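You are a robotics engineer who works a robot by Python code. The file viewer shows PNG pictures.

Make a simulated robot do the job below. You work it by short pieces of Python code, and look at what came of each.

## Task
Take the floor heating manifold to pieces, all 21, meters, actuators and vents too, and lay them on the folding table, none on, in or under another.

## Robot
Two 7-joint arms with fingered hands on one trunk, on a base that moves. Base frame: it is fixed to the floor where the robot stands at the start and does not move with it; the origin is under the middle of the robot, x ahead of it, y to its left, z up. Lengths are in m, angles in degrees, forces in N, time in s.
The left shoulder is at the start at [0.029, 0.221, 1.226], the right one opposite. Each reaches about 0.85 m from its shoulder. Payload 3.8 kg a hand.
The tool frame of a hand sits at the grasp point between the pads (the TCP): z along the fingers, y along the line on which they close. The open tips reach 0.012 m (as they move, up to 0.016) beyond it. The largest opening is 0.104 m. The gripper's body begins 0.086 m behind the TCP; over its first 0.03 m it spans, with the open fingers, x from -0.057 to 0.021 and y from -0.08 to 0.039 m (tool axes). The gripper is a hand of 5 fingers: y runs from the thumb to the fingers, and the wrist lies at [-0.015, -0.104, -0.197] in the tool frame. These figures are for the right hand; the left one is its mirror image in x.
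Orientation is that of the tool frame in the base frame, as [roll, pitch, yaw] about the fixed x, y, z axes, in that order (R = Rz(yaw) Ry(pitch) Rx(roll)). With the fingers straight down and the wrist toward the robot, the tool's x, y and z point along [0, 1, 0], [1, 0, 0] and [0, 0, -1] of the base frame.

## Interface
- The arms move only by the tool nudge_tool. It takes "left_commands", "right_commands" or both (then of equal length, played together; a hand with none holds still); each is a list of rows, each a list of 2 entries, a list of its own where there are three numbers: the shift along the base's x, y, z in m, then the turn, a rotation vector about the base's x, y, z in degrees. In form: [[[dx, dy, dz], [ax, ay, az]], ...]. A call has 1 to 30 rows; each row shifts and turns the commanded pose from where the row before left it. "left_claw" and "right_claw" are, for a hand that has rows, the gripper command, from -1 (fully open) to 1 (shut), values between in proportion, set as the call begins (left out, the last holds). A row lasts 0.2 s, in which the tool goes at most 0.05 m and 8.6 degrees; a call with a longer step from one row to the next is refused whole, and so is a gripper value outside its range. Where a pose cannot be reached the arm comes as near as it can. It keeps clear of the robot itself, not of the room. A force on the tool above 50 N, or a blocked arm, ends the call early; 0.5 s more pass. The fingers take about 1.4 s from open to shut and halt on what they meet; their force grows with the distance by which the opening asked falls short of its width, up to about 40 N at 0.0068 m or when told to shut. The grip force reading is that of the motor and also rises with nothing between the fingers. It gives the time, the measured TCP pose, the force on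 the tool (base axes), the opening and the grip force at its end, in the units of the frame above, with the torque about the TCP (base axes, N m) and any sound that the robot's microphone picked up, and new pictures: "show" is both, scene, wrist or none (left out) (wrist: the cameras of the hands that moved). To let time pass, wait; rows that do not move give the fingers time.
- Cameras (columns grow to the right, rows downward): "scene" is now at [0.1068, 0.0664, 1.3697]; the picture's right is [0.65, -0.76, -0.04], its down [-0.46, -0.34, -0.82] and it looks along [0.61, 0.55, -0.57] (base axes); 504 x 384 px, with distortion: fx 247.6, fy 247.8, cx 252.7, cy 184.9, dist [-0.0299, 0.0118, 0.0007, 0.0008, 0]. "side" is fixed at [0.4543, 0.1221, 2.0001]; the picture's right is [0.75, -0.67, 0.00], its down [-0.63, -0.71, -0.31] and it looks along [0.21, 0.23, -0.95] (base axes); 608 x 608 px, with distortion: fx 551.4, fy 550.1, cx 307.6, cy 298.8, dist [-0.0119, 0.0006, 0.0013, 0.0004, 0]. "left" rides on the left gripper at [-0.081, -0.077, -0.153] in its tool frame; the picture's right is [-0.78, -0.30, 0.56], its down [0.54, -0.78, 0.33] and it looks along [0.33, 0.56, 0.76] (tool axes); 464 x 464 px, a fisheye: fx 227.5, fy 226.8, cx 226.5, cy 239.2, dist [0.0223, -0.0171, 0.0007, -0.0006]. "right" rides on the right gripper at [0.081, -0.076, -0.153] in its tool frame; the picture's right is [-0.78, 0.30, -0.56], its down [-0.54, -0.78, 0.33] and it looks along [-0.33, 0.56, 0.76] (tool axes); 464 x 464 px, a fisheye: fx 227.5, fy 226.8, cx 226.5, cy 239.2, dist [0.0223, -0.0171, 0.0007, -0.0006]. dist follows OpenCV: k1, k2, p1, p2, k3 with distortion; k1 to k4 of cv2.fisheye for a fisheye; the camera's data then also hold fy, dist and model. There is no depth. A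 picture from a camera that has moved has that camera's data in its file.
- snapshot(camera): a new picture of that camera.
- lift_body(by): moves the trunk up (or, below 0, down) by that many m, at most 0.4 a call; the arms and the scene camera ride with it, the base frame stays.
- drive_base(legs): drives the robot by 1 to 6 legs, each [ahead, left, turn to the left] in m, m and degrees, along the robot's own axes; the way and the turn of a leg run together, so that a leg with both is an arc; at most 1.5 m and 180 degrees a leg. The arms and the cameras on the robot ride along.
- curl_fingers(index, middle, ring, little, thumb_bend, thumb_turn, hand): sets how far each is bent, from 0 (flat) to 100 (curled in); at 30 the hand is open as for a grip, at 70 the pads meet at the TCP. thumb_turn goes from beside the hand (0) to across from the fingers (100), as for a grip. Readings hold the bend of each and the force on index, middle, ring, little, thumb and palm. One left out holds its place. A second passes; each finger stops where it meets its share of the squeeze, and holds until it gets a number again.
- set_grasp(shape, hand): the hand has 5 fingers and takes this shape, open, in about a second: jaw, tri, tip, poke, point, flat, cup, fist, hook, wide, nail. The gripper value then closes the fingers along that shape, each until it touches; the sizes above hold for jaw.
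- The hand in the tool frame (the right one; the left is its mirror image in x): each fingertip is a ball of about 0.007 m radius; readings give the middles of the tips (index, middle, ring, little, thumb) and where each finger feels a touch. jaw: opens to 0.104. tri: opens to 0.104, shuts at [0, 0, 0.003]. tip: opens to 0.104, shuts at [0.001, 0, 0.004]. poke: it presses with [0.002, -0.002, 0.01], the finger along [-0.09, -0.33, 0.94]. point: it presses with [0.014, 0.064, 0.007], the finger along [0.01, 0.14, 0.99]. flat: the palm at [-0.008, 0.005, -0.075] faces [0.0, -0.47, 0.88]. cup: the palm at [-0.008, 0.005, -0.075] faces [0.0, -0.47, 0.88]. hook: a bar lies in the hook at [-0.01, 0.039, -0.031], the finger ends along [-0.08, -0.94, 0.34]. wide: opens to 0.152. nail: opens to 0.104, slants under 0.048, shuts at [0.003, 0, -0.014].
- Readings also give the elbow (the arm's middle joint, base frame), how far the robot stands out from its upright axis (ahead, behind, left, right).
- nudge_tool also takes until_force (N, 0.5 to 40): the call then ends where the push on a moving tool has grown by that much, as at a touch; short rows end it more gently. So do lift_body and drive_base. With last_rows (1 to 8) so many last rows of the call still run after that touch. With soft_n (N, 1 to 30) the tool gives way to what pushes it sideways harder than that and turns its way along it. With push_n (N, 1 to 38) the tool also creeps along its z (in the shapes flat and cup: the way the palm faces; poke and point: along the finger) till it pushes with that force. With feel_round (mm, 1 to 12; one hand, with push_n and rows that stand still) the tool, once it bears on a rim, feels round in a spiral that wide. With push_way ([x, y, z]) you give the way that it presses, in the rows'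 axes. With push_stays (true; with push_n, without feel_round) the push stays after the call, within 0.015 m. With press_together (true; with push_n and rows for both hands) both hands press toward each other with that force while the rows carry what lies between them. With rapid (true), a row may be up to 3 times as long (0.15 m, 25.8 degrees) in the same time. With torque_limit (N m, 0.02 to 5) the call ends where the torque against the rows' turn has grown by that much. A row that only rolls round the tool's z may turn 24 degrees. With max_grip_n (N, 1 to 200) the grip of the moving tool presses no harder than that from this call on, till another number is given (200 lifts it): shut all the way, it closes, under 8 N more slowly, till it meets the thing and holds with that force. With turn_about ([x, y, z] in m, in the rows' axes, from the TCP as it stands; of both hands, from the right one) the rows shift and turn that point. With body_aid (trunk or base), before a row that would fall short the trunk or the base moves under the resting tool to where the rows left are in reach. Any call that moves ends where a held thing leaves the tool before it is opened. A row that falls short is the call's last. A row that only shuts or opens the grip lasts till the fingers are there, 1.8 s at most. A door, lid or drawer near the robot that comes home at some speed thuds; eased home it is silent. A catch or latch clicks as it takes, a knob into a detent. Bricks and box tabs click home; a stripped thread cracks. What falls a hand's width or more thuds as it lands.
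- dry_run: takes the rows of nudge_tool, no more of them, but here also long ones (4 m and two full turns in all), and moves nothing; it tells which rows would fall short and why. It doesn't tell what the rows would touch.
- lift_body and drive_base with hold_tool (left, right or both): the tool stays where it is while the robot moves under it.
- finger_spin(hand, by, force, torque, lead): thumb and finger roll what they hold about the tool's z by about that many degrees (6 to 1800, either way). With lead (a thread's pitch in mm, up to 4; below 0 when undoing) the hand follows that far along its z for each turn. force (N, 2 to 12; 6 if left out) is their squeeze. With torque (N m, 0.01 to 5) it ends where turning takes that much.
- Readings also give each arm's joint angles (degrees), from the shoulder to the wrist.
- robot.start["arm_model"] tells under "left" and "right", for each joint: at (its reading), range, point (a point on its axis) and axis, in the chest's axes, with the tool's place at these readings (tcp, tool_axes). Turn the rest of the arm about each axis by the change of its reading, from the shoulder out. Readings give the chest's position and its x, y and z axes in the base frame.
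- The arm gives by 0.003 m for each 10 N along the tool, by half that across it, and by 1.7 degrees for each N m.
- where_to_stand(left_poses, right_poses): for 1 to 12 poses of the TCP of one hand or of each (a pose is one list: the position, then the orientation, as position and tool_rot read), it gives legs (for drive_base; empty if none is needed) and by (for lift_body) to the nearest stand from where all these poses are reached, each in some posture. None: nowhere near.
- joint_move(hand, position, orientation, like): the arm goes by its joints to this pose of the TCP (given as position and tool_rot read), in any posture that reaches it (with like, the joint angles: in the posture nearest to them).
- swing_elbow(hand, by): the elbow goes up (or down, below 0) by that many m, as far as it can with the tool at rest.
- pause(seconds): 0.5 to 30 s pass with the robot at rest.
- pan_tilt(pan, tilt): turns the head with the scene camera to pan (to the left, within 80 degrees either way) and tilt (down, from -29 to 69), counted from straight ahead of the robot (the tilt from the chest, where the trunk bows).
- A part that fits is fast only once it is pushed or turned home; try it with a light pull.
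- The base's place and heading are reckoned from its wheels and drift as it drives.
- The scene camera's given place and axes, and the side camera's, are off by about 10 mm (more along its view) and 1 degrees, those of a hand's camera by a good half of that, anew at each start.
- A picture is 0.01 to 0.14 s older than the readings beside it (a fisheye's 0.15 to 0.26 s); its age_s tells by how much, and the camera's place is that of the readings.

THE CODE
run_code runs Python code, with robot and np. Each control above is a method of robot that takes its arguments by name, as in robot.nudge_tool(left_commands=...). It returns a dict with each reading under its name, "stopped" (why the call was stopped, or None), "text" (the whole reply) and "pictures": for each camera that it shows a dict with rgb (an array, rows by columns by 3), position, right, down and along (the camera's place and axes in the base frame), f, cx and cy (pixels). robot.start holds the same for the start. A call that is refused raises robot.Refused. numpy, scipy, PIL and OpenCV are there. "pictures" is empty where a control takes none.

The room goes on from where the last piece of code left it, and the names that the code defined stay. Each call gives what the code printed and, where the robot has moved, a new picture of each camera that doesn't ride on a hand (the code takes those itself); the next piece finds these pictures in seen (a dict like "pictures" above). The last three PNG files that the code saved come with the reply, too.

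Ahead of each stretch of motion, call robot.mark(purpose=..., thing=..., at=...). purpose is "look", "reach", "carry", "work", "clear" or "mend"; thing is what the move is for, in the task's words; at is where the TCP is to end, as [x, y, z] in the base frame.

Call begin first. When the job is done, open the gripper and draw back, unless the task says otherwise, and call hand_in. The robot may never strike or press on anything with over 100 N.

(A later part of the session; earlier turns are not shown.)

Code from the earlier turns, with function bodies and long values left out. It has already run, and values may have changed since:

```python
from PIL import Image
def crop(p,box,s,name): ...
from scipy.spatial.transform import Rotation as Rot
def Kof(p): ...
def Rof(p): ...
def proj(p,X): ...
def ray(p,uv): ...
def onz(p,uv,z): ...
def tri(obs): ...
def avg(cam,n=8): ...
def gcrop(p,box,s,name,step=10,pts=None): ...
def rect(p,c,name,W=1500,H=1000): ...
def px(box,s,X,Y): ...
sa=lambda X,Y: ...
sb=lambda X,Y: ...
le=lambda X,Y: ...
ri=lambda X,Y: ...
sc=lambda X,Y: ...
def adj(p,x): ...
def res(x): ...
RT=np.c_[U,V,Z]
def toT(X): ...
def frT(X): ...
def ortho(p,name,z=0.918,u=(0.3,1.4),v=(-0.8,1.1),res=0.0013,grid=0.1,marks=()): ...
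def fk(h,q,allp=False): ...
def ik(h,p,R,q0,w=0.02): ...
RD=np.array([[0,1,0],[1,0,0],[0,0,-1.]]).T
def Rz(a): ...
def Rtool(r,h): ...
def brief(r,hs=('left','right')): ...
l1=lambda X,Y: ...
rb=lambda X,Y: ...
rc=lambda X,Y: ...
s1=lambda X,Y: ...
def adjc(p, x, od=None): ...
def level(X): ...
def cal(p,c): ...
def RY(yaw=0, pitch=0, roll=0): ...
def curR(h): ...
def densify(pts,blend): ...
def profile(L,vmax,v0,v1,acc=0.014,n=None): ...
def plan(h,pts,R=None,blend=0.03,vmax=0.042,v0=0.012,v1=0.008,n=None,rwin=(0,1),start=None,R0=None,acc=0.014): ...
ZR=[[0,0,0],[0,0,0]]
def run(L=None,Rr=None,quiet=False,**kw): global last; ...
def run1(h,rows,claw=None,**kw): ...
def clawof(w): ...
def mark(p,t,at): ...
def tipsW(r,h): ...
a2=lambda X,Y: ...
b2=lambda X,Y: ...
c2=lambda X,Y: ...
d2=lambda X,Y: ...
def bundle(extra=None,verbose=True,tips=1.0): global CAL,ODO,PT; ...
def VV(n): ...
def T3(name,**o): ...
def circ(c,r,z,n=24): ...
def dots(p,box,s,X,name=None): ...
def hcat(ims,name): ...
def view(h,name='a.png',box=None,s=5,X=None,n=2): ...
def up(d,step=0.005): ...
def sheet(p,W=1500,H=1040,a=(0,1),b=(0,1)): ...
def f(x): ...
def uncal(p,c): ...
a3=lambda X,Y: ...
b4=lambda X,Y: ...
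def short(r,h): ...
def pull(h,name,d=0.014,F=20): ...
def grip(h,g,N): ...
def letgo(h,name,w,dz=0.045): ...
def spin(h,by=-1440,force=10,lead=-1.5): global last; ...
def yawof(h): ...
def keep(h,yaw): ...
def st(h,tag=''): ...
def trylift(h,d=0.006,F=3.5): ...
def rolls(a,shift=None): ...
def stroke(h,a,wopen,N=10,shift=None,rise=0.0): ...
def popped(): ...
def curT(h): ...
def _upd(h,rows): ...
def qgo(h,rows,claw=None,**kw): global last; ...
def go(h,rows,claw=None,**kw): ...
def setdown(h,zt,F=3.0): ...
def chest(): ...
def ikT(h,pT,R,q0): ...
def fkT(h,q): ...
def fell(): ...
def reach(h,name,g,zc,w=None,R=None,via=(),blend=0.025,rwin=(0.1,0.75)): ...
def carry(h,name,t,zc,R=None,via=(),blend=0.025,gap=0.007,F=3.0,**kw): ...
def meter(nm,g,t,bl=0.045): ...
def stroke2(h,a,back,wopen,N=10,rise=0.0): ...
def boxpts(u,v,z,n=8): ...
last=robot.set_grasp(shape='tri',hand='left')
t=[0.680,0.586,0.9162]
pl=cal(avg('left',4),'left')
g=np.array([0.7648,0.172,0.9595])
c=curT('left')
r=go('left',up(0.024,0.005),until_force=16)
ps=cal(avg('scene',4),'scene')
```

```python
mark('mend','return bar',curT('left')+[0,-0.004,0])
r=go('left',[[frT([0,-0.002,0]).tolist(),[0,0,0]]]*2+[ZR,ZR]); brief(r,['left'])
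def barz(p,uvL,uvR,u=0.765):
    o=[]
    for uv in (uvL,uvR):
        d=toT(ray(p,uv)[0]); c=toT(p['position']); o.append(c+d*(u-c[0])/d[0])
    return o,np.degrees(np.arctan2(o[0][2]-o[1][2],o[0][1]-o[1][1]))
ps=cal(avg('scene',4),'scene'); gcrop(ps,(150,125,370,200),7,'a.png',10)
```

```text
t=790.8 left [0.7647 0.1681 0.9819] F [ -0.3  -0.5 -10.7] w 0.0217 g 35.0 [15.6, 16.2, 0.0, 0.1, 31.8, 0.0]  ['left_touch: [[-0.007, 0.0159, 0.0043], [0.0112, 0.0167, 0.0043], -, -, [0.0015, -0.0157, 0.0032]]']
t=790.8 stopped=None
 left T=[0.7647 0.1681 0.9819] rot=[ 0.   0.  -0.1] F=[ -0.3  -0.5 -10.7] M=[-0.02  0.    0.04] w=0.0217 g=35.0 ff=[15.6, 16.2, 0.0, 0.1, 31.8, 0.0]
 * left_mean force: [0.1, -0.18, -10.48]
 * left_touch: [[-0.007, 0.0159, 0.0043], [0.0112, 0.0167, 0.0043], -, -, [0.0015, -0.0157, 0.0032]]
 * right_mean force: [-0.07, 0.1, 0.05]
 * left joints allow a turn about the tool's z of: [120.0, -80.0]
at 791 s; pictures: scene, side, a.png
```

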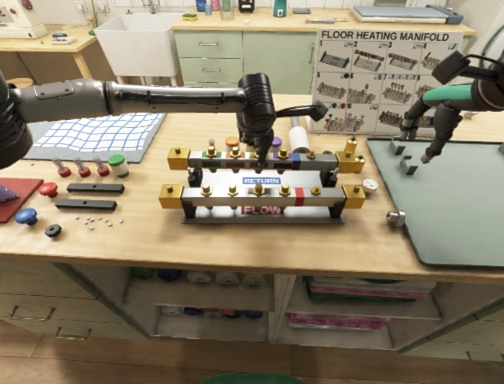

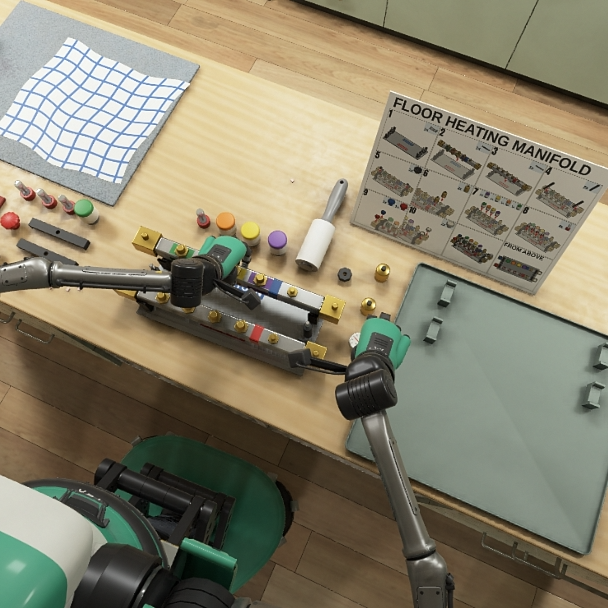

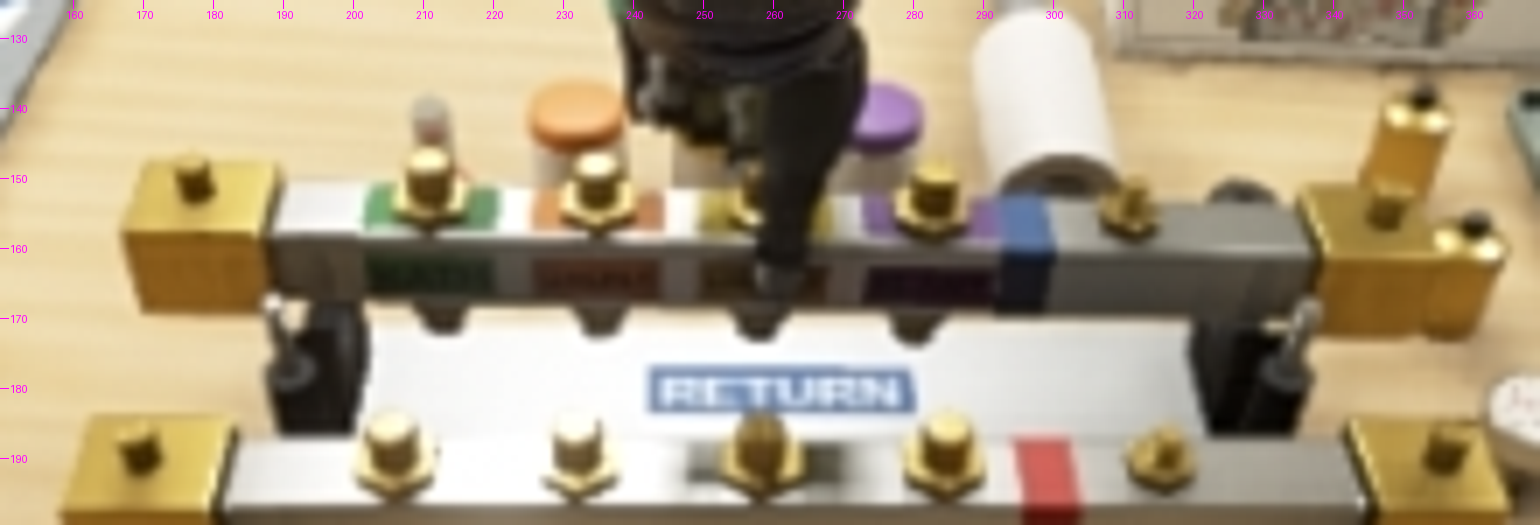

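```python
mark('carry','return bar',[0.82,0.42,0.94])
c=curT('left')
r=go('left',plan('left',[[c[0],c[1],1.056]],RY(),vmax=0.016,v0=0.004,v1=0.004,acc=0.004)); brief(r,['left'])
ps=cal(avg('scene',8),'scene'); gcrop(ps,(150,100,380,170),6.5,'a.png',10)
pr=cal(avg('right',6),'right'); dots(pr,(0,60,200,260),5,None,'b.png')
```

```text
t=792.9 left [0.7648 0.1683 1.0584] F [ -0.4  -0.  -10.4] w 0.0212 g 35.0 [13.9, 19.4, 0.1, 0.1, 33.2, 0.0]  ['left_touch: [[-0.0065, 0.015, 0.003], [0.0089, 0.0155, 0.0043], -, -, [0.0031, -0.016, 0.003]]']
t=792.9 stopped=None
 left T=[0.7648 0.1683 1.0584] rot=[-0.   0.1  0. ] F=[ -0.4  -0.  -10.4] M=[ 0.01 -0.02  0.02] w=0.0212 g=35.0 ff=[13.9, 19.4, 0.1, 0.1, 33.2, 0.0]
 * left_touch: [[-0.0065, 0.015, 0.003], [0.0089, 0.0155, 0.0043], -, -, [0.0031, -0.016, 0.003]]
 * left joints allow a turn about the tool's z of: [120.0, -80.0]
at 793 s; pictures: scene, side, a.png, b.png
```

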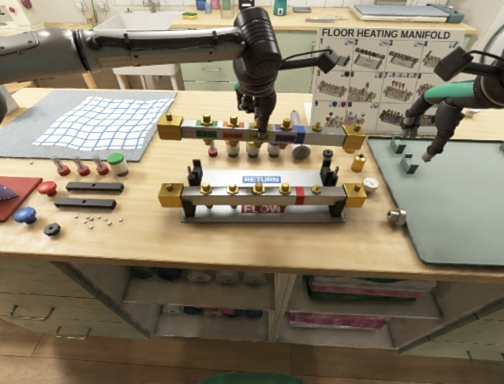

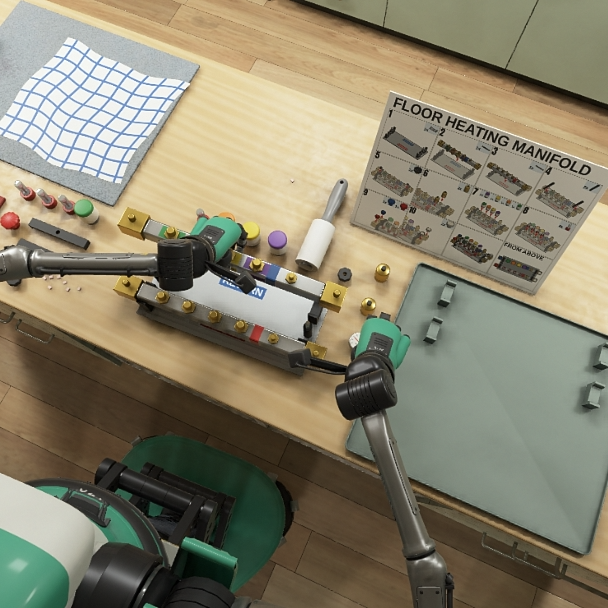

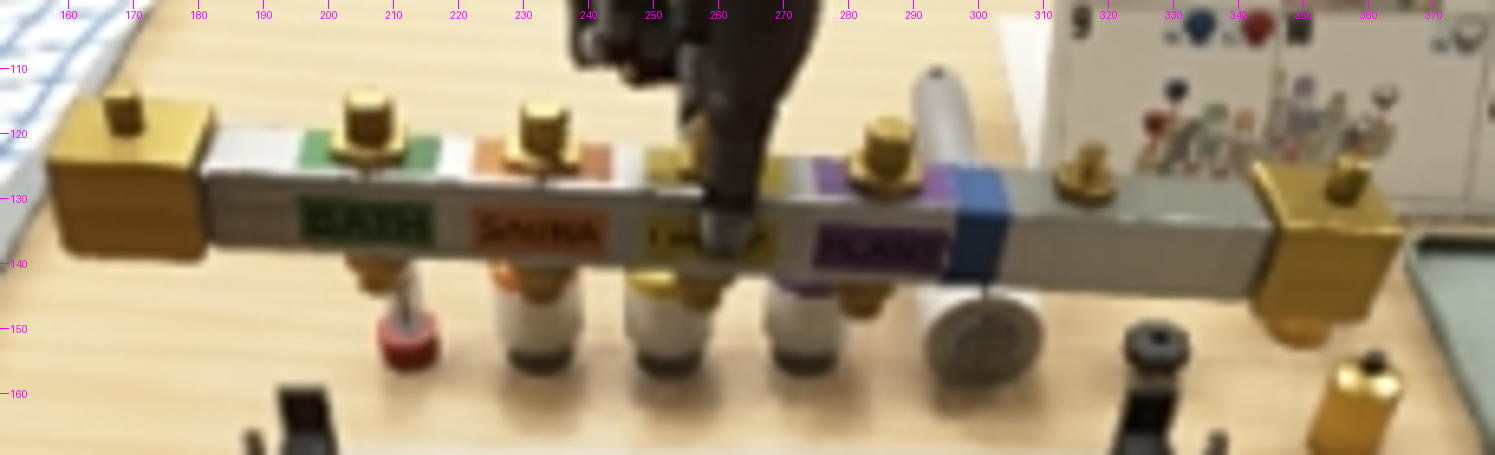

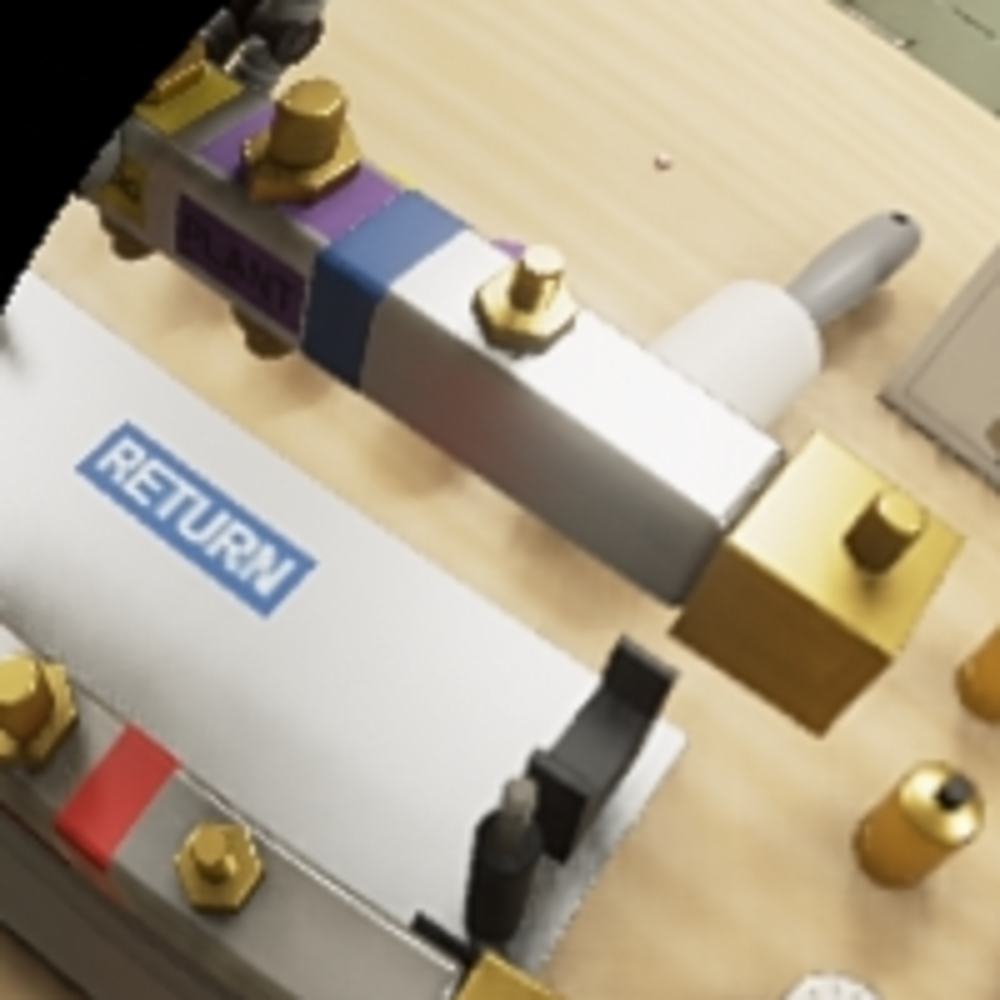

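```python
sq=lambda X,Y:px((150,100),6.5,X,Y)
print(barz(ps,sq(48,165),sq(1402,232),u=0.747))
Rt=Rz(85)@RY(0,0,-2.5)
# check the sign: the bar's right end (-v) must rise
print((RT.T@RY(0,0,-2.5)@RD.T)@np.array([0,-1,0]))
t=[0.82,0.42,0.962]
rows=plan('left',[[0.82,0.42,1.056],t],Rt,blend=0.04,vmax=0.017,v0=0.003,v1=0.004,acc=0.003,rwin=(0.0,0.68)); print(len(rows))
d=robot.dry_run(left_commands=rows)['text']; print(d[:100]); assert d.startswith('every')
r=go('left',rows); brief(r,['left']); print(last['left_joint angles'])
pl=cal(avg('left',3),'left'); dots(pl,(0,0,464,464),2.3,None,'a.png')
ps=cal(avg('scene',4),'scene'); gcrop(ps,(60,90,240,260),6,'b.png',10)
```

```text
([array([0.747 , 0.385 , 1.0794]), array([ 0.747 , -0.049 ,  1.0559])], np.float64(3.092661185998726))
[ 0.     -0.999   0.0436]
25
every row is in reach
left fingertips at the last pose, as now bent (base frame): [[0.536, 0.77, 0.9
t=798.3 left [0.8197 0.4217 0.9623] F [  0.3  -0.7 -10.5] w 0.0192 g 35.3 [14.5, 19.9, 0.0, 0.0, 33.5, 0.1]  ['left_touch: [[-0.009, 0.0161, 0.0033], [0.0052, 0.0155, 0.0042], -, -, [-0.0034, -0.0158, 0.0034]]']
t=798.3 stopped=None
 left T=[0.8197 0.4217 0.9623] rot=[-2.  -1.7 85. ] F=[  0.3  -0.7 -10.5] M=[ 0.01 -0.05  0.01] w=0.0192 g=35.3 ff=[14.5, 19.9, 0.0, 0.0, 33.5, 0.1]
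 * left_touch: [[-0.009, 0.0161, 0.0033], [0.0052, 0.0155, 0.0042], -, -, [-0.0034, -0.0158, 0.0034]]
 * left joints allow a turn about the tool's z of: [180.0, -30.0]
[95.5, 21.8, -104.9, 60.3, 66.3, -97.2, 124.5]
at 798 s; pictures: scene, side, a.png, b.png
```

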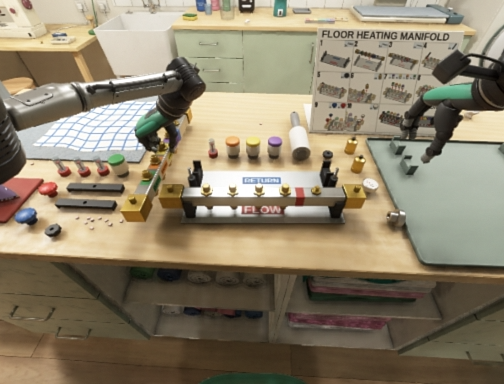

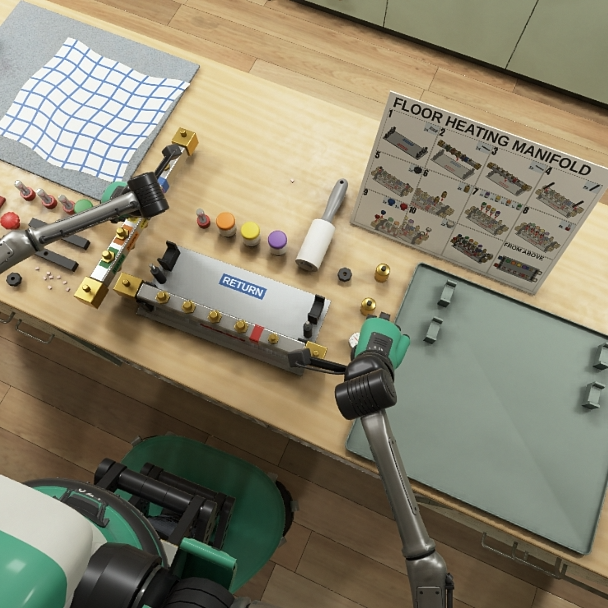

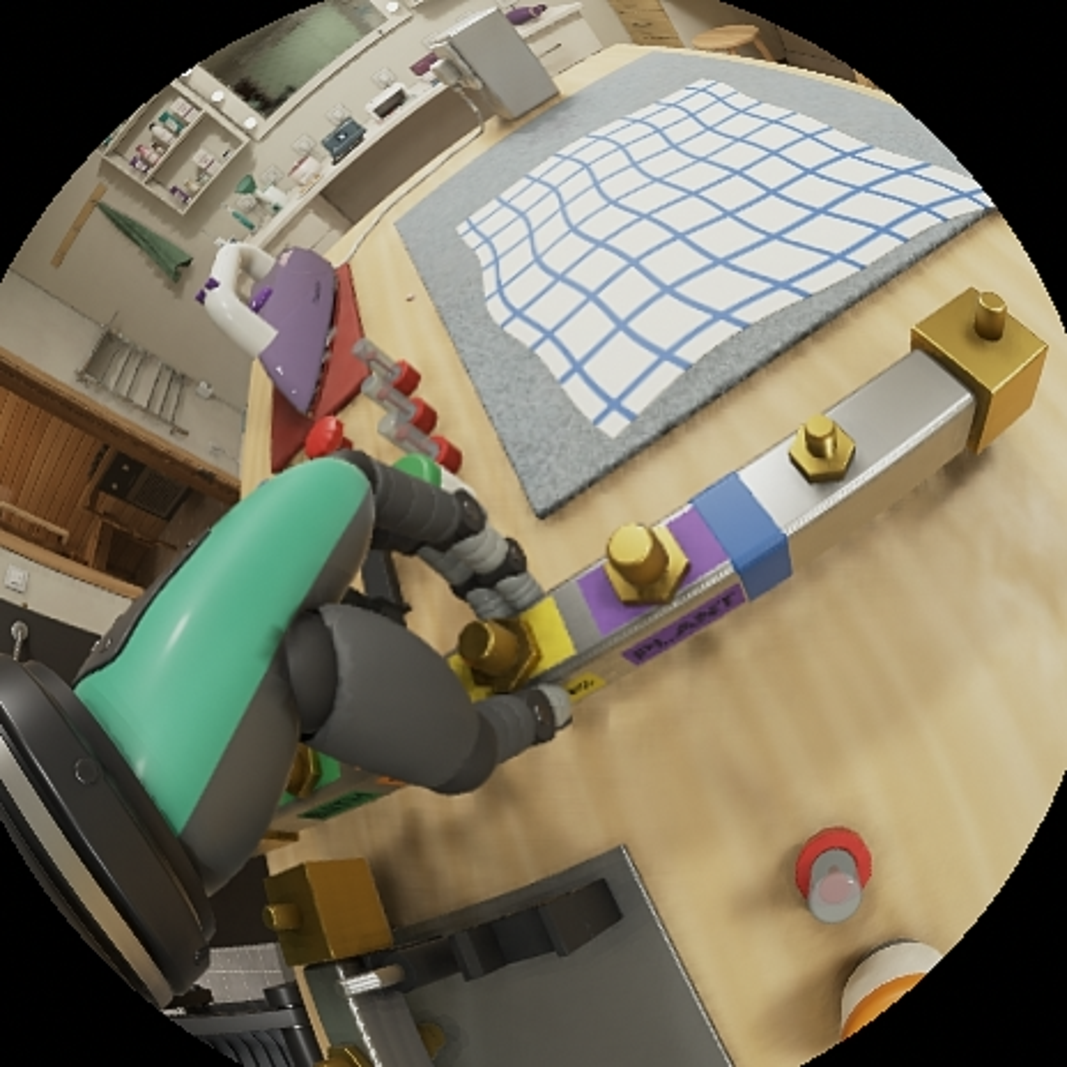

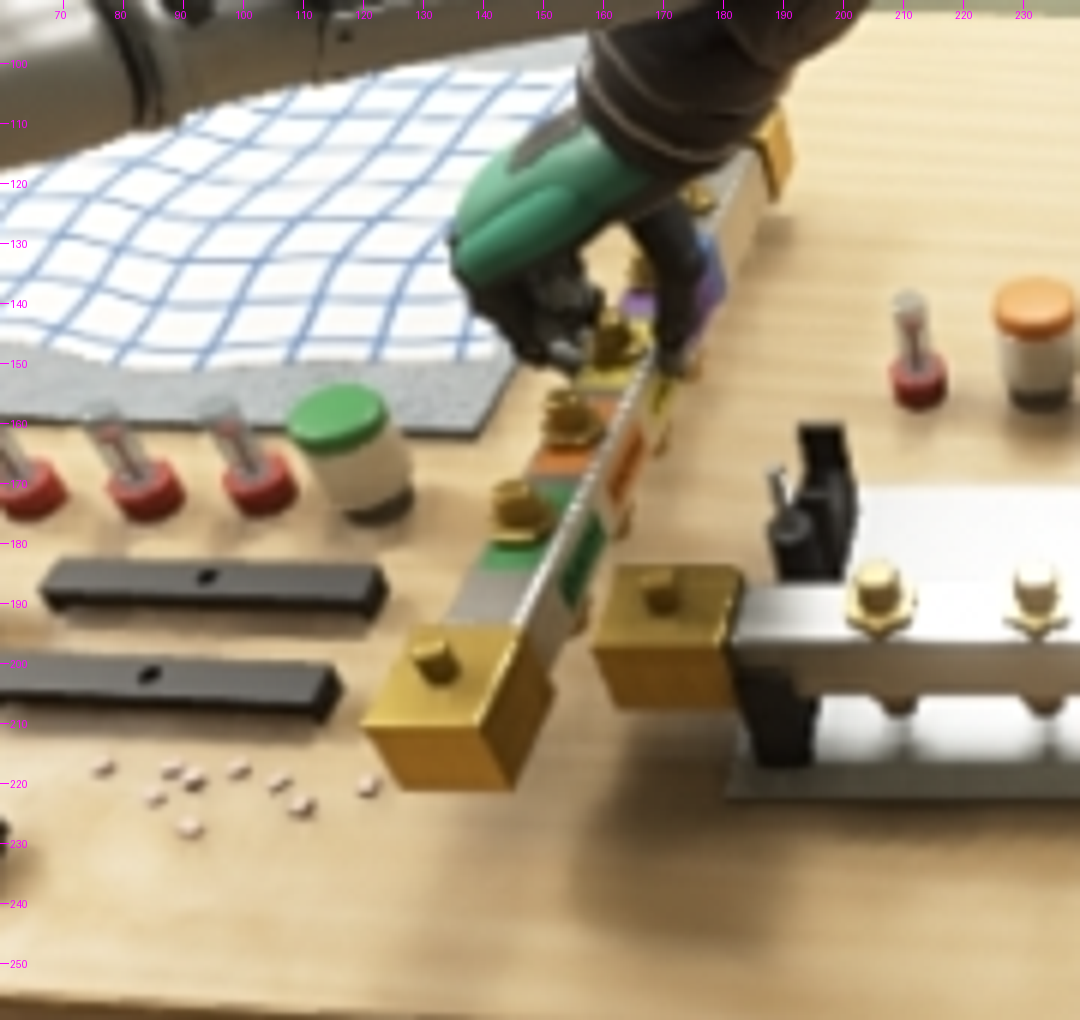

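```python
r=go('left',up(-0.03,0.003),until_force=8); brief(r,['left'])
ps=cal(avg('scene',4),'scene'); gcrop(ps,(100,100,220,240),7,'b.png',10)
pl=cal(avg('left',3),'left'); dots(pl,(150,100,464,380),3.5,None,'a.png')
```

```text
t=800.4 left [0.8197 0.4215 0.9489] F [-0.1 -0.8 -7.2] w 0.0193 g 35.5 [15.0, 18.3, 0.1, 0.0, 32.8, 0.0] stopped in row 8 (left hand): the force on the tool changed by as much ['left_touch: [[-0.0088, 0.015, 0.0031], [0.0072, 0.0158, 0.0035], -, -, [0.0015, -0.0158, 0.0027]]']
t=800.4 stopped=stopped in row 8 (left hand): the force on the tool changed by as much as was asked; the commanded pose now lies on the row's line, as far along as the tool got
 left T=[0.8197 0.4215 0.9489] rot=[-2.1 -1.9 85.1] F=[-0.1 -0.8 -7.2] M=[ 0.03 -0.07 -0.04] w=0.0193 g=35.5 ff=[15.0, 18.3, 0.1, 0.0, 32.8, 0.0]
 * left_touch: [[-0.0088, 0.015, 0.0031], [0.0072, 0.0158, 0.0035], -, -, [0.0015, -0.0158, 0.0027]]
 * left joints allow a turn about the tool's z of: [180.0, -30.0]
 * stopped in row 8 (left hand): the force on the tool changed by as much as was asked; the commanded pose now lies on the row's line, as far along as the tool got
at 800 s; pictures: scene, side, b.png, a.png
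```

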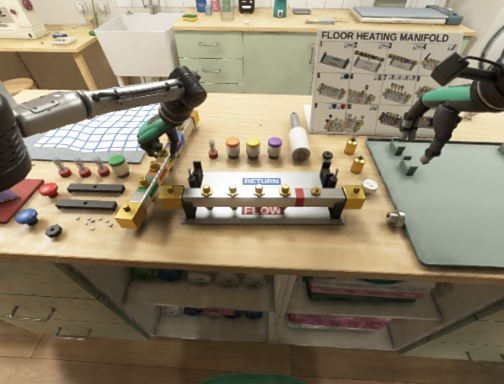

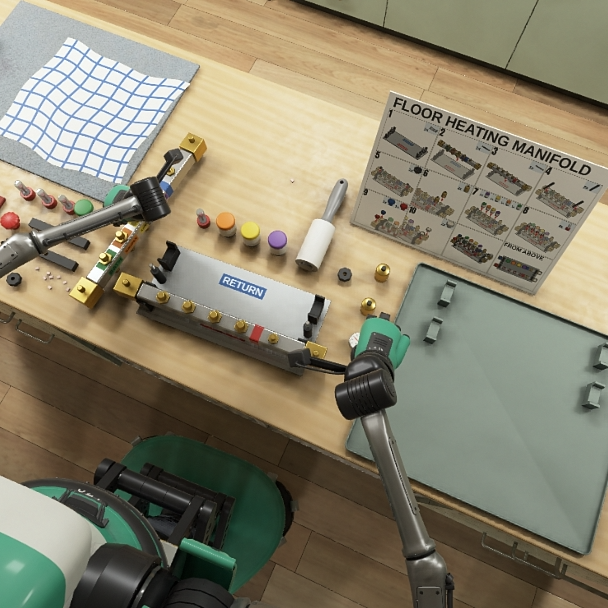

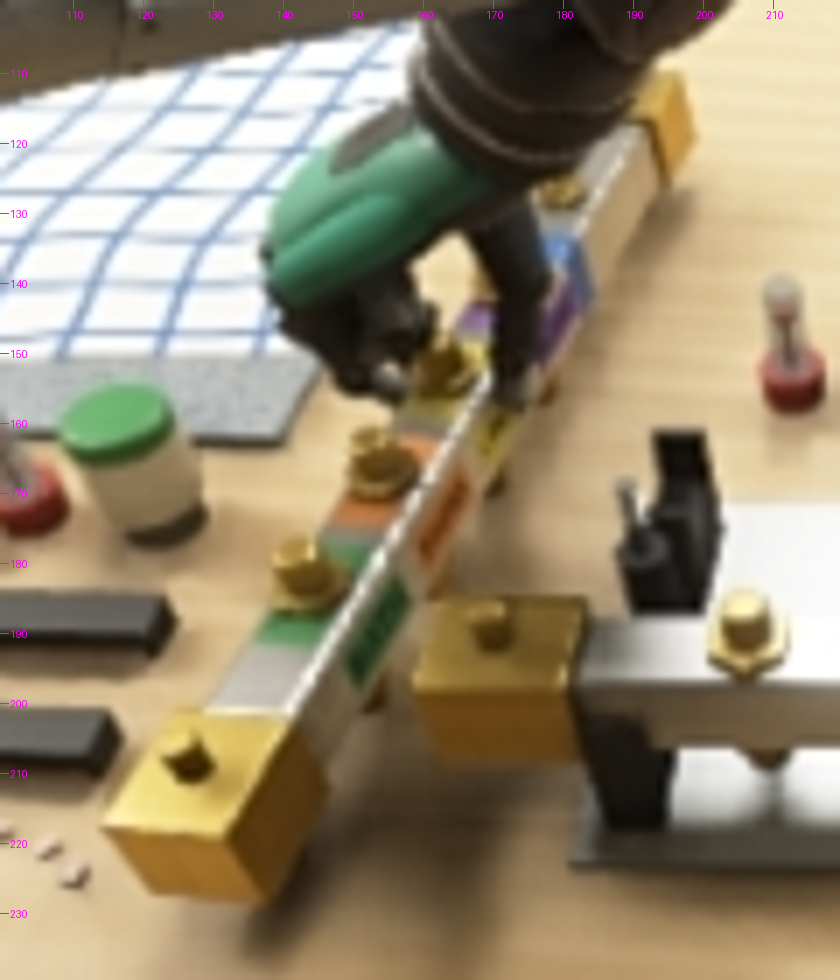

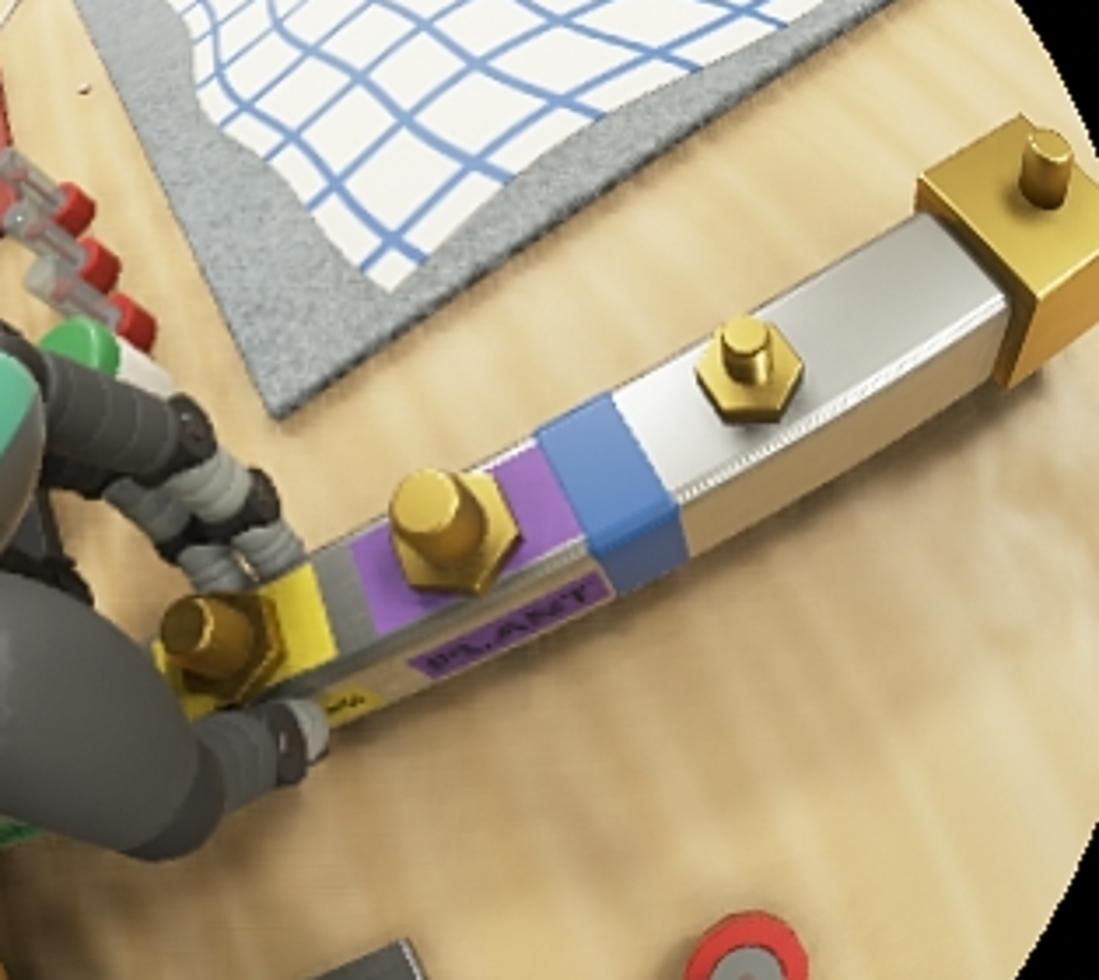

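```python
brief(last)
ps=cal(avg('side',6),'side'); pc=cal(avg('scene',6),'scene'); pl=cal(avg('left',4),'left')
ortho(ps,'a.png',z=0.92,u=(0.45,1.15),v=(-0.25,0.85),res=0.001)
Image.fromarray(pc['rgb']).resize((1260,960),Image.BICUBIC).save('b.png')
Image.fromarray(pl['rgb']).resize((928,928),Image.BICUBIC).save('c.png')
```

```text
t=800.4 stopped=stopped in row 8 (left hand): the force on the tool changed by as much as was asked; the commanded pose now lies on the row's line, as far along as the tool got
 left T=[0.8197 0.4215 0.9489] rot=[-2.1 -1.9 85.1] F=[-0.1 -0.8 -7.2] M=[ 0.03 -0.07 -0.04] w=0.0193 g=35.5 ff=[15.0, 18.3, 0.1, 0.0, 32.8, 0.0]
 right T=[ 0.6831 -0.1186  1.0841] rot=[ 0.1  0.1 -0.5] F=[-0.7  0.2  0.4] M=[-0.03 -0.01  0.01] w=0.0558 g=0.2 ff=[0.0, 0.0, 0.0, 0.0, 0.0, 0.0]
 * left_touch: [[-0.0088, 0.015, 0.0031], [0.0072, 0.0158, 0.0035], -, -, [0.0015, -0.0158, 0.0027]]
 * left joints allow a turn about the tool's z of: [180.0, -30.0]
 * stopped in row 8 (left hand): the force on the tool changed by as much as was asked; the commanded pose now lies on the row's line, as far along as the tool got
at 800 s; pictures: a.png, b.png, c.png
```

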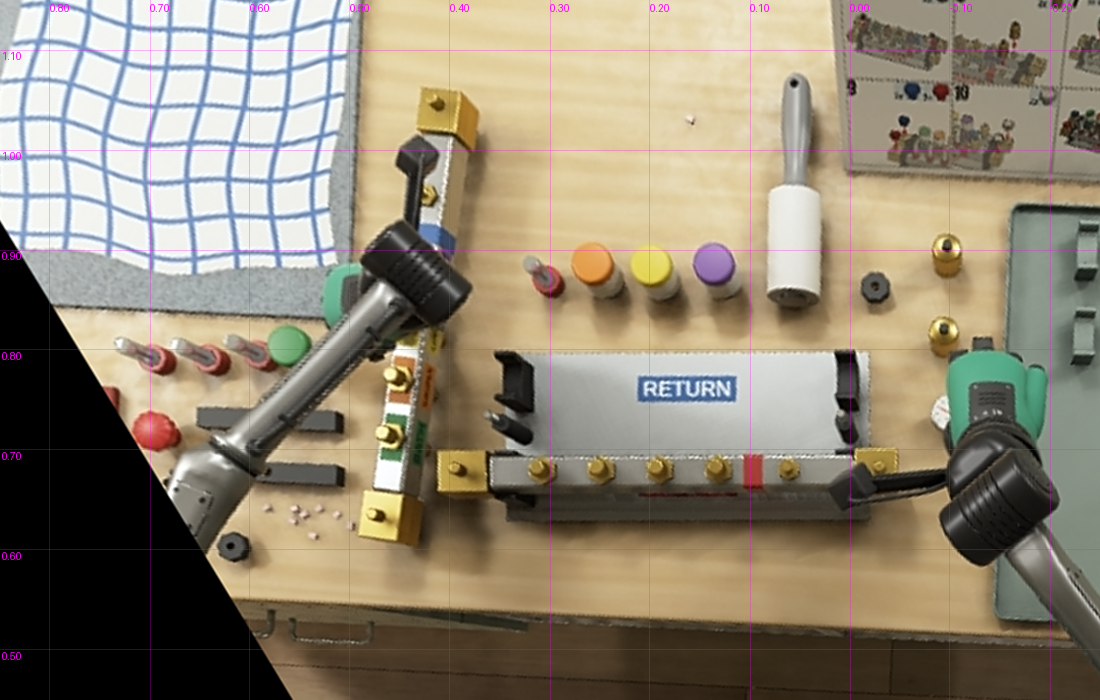

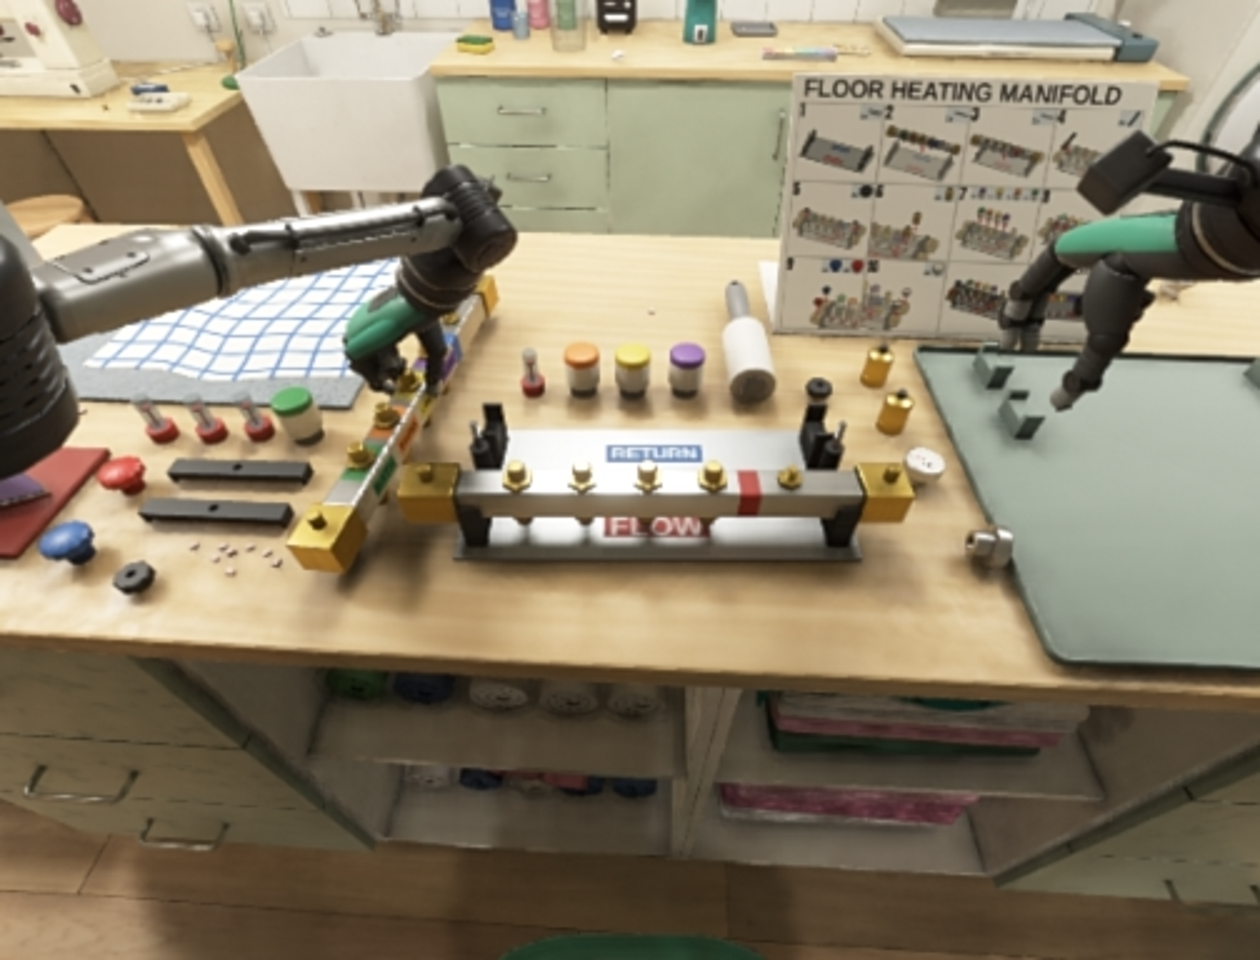

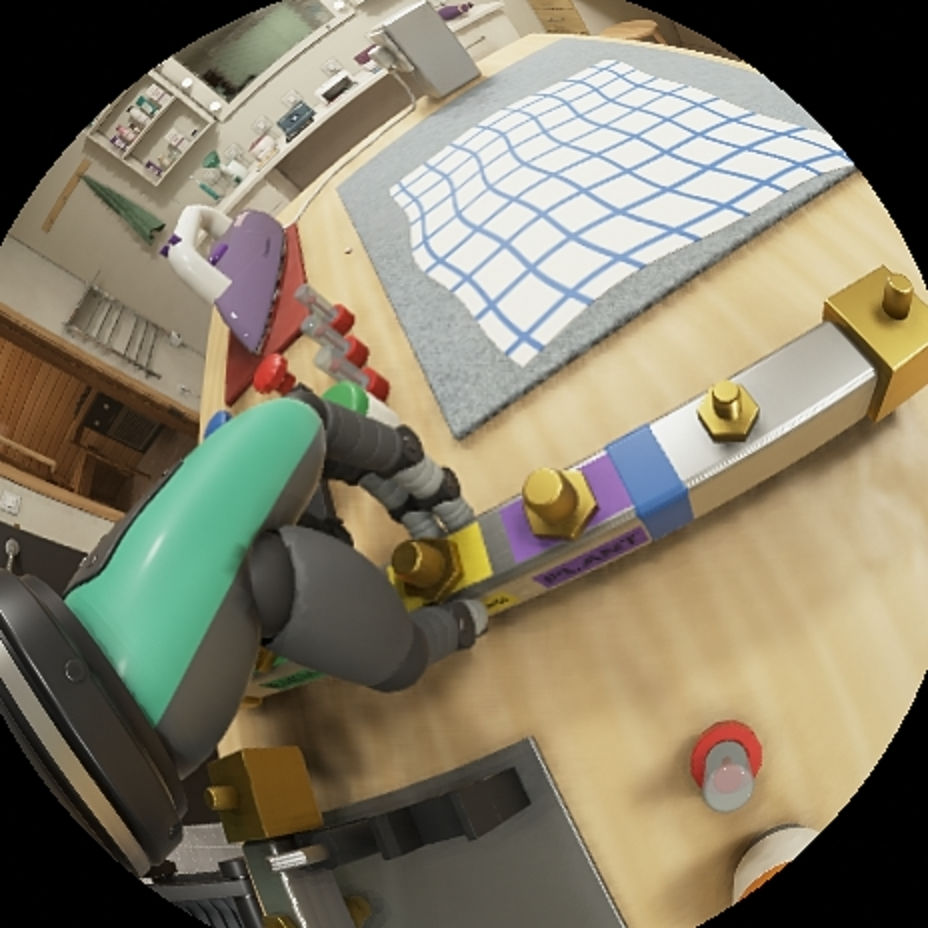

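```python
pc=cal(avg('scene',12),'scene'); ps=cal(avg('side',10),'side'); pl=cal(avg('left',6),'left')
gcrop(pc,(105,170,185,240),12,'a.png',step=5)
print(proj(ps,frT(np.array([[0.62,0.44,0.94],[1.02,0.40,0.94]]))))
gcrop(pl,(395,120,464,225),9,'b.png',step=5)
c=proj(ps,frT(np.array([[0.62,0.44,0.94]])))[0].astype(int)
gcrop(ps,(c[0]-35,c[1]-35,c[0]+35,c[1]+35),12,'c.png',step=5)
print(toT(pc['position']),toT(ps['position']),toT(pl['position']))
```

```text
[[ 88.1873 297.6297]
 [189.9163 145.7561]]
[0.3088 0.19   1.3628] [ 0.4491 -0.1033  1.9963] [0.8866 0.3449 1.0998]
at 800 s; pictures: a.png, b.png, c.png
```

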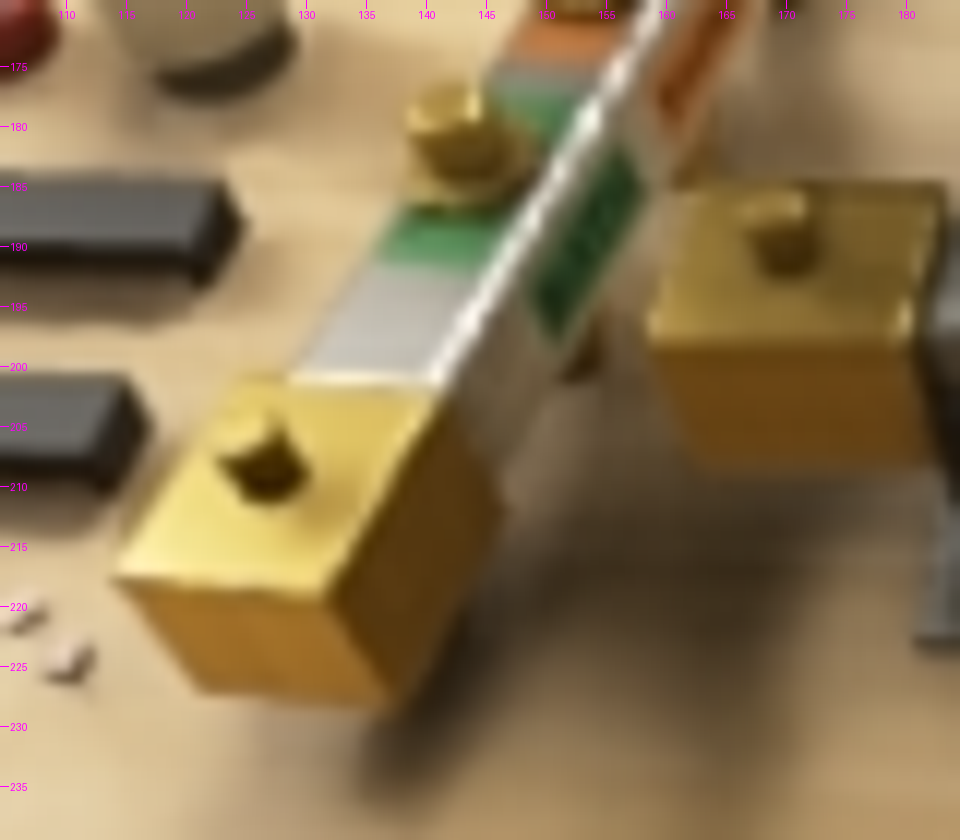

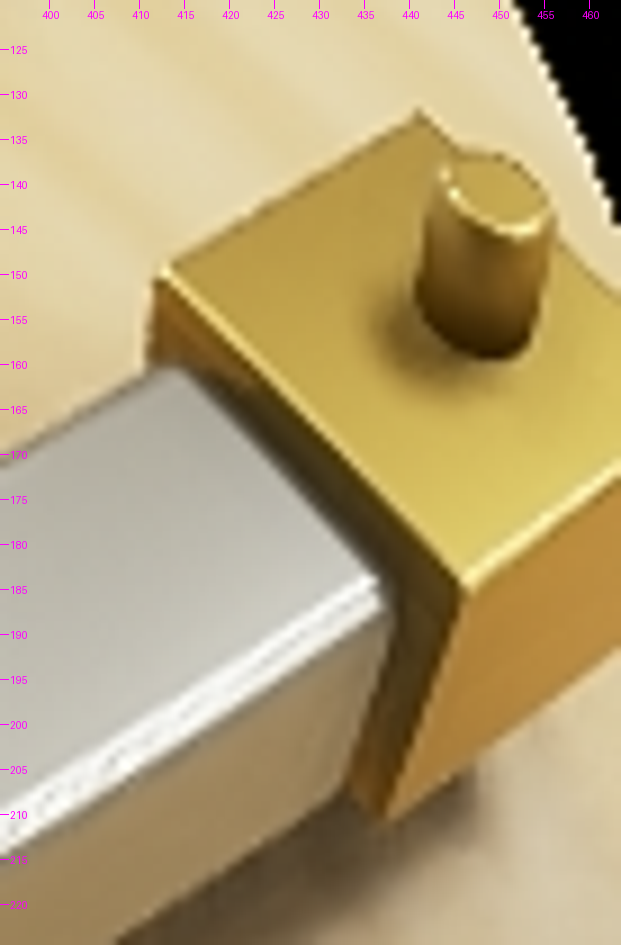

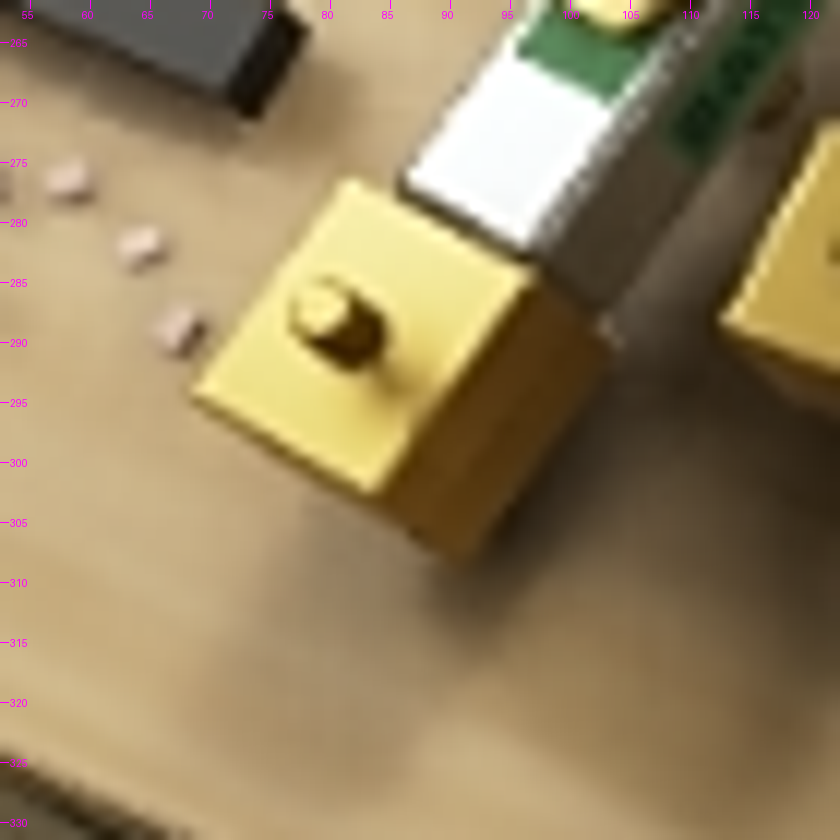

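```python
from scipy.optimize import least_squares
def barpts(x,ids):
    c=x[:3]; R=Rot.from_euler('xyz',x[3:6],degrees=True).as_matrix(); W,H,Lb=x[6:9]; L=0.438
    o=[]
    for e,k,sv,sz in ids:  # e=-1 near end,+1 far; k=0 outer face,1 inner
        o.append(c+R@np.array([e*(L/2-k*Lb),sv*W/2,sz*H/2]))
    return np.array(o)
O=[(pc,[(-1,0,1,1),(-1,0,-1,1),(-1,1,-1,1),(-1,1,1,1),(-1,0,1,-1),(-1,0,-1,-1),(-1,1,-1,-1)],[(113.7,217.7),(131.6,219.3),(141.6,202.0),(124.9,200.8),(120.9,227.2),(137.7,228.8),(147,212)]),
   (ps,[(-1,1,1,1),(-1,1,-1,1),(-1,0,-1,1),(-1,0,1,1),(-1,0,-1,-1),(-1,1,-1,-1)],[(81.3,276.1),(97.3,284.2),(83.8,302.8),(68.2,294.4),(90.7,308.8),(104,290.5)]),
   (pl,[(1,1,1,1),(1,1,-1,1),(1,0,1,1),(1,1,-1,-1)],[(411.7,149.5),(446.2,184.8),(440.9,131.7),(437.3,210.8)])]
def res(x):
    r=[]
    for i,(p,ids,uv) in enumerate(O):
        r+=list((proj(p,frT(barpts(x,ids)))+x[9+2*i:11+2*i]-np.array(uv)).ravel())
    r+=list(x[9:]*0.5); r+=[(x[2]-0.938)/0.004,(x[4])/1.0]
    return np.array(r)
s=least_squares(res,np.r_[0.82,0.42,0.938,0,0,-5,0.036,0.036,0.048,np.zeros(6)]); print(np.round(s.x,4)); print(np.round(res(s.x),1))
print(np.sqrt(np.diag(np.linalg.inv(s.jac.T@s.jac)))[:6]*0.4)
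```

```text
[ 0.8263  0.4206  0.9384 -4.7541  0.3511 -8.2018  0.0407  0.0336  0.0434 -0.487   1.0467 -0.7823  0.8881  0.2405  0.1989]
[ 0.1 -0.4  0.  -0.6 -0.4  0.5 -0.6  0.6  0.3 -0.3  0.6 -0.4  0.1  0.4  0.   0.  -0.4  0.6  0.1 -0.2  0.1 -0.7  0.5 -0.4 -0.2  0.5 -0.9  0.5 -0.5  0.3  1.2
 -0.6  0.1 -0.2 -0.2  0.5 -0.4  0.4  0.1  0.1  0.1  0.4]
[0.0011 0.0009 0.0013 0.5338 0.2406 0.2202]
at 800 s; pictures: none, as the robot has not moved
```

```python
mark('carry','return bar',curT('left')+[0,-0.003,-0.002])
rv=frT(np.array([1,0,0.]))*3.9/3
rows=[[frT(np.array([-0.0003,-0.001,-0.0007])).tolist(),rv.tolist()]]*3
print(robot.dry_run(left_commands=rows)['text'])
r=go('left',rows+[ZR,ZR],until_force=14)
brief(last,['left'])
pc=cal(avg('scene',8),'scene'); pl=cal(avg('left',4),'left')
gcrop(pc,(105,170,185,240),12,'a.png',step=5)
gcrop(pl,(395,120,464,225),9,'b.png',step=5)
```

```text
every row is in reach
left fingertips at the last pose, as now bent (base frame): [[0.54, 0.769, 0.944], [0.524, 0.763, 0.943], [0.514, 0.729, 1.01], [0.505, 0.722, 1.014], [0.545, 0.728, 0.942]]
t=801.9 left [0.8193 0.4176 0.9496] F [ 0.5 -0.9 -2.8] w 0.0197 g 35.7 [16.9, 15.7, 0.1, 0.0, 32.6, 0.0]  ['left_touch: [[-0.0095, 0.0161, 0.0042], [0.0098, 0.0149, 0.0034], -, -, [-0.0028, -0.0158, 0.0022]]']
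t=801.9 stopped=None
 left T=[0.8193 0.4176 0.9496] rot=[ 0.9 -4.9 84.9] F=[ 0.5 -0.9 -2.8] M=[-0.04 -0.05 -0.01] w=0.0197 g=35.7 ff=[16.9, 15.7, 0.1, 0.0, 32.6, 0.0]
 * left_mean force: [-0.3, -1.06, -2.46]
 * left_touch: [[-0.0095, 0.0161, 0.0042], [0.0098, 0.0149, 0.0034], -, -, [-0.0028, -0.0158, 0.0022]]
 * right_mean force: [0.38, 0.05, -0.33]
 * left joints allow a turn about the tool's z of: [180.0, -20.0]
at 802 s; pictures: scene, side, a.png, b.png
```

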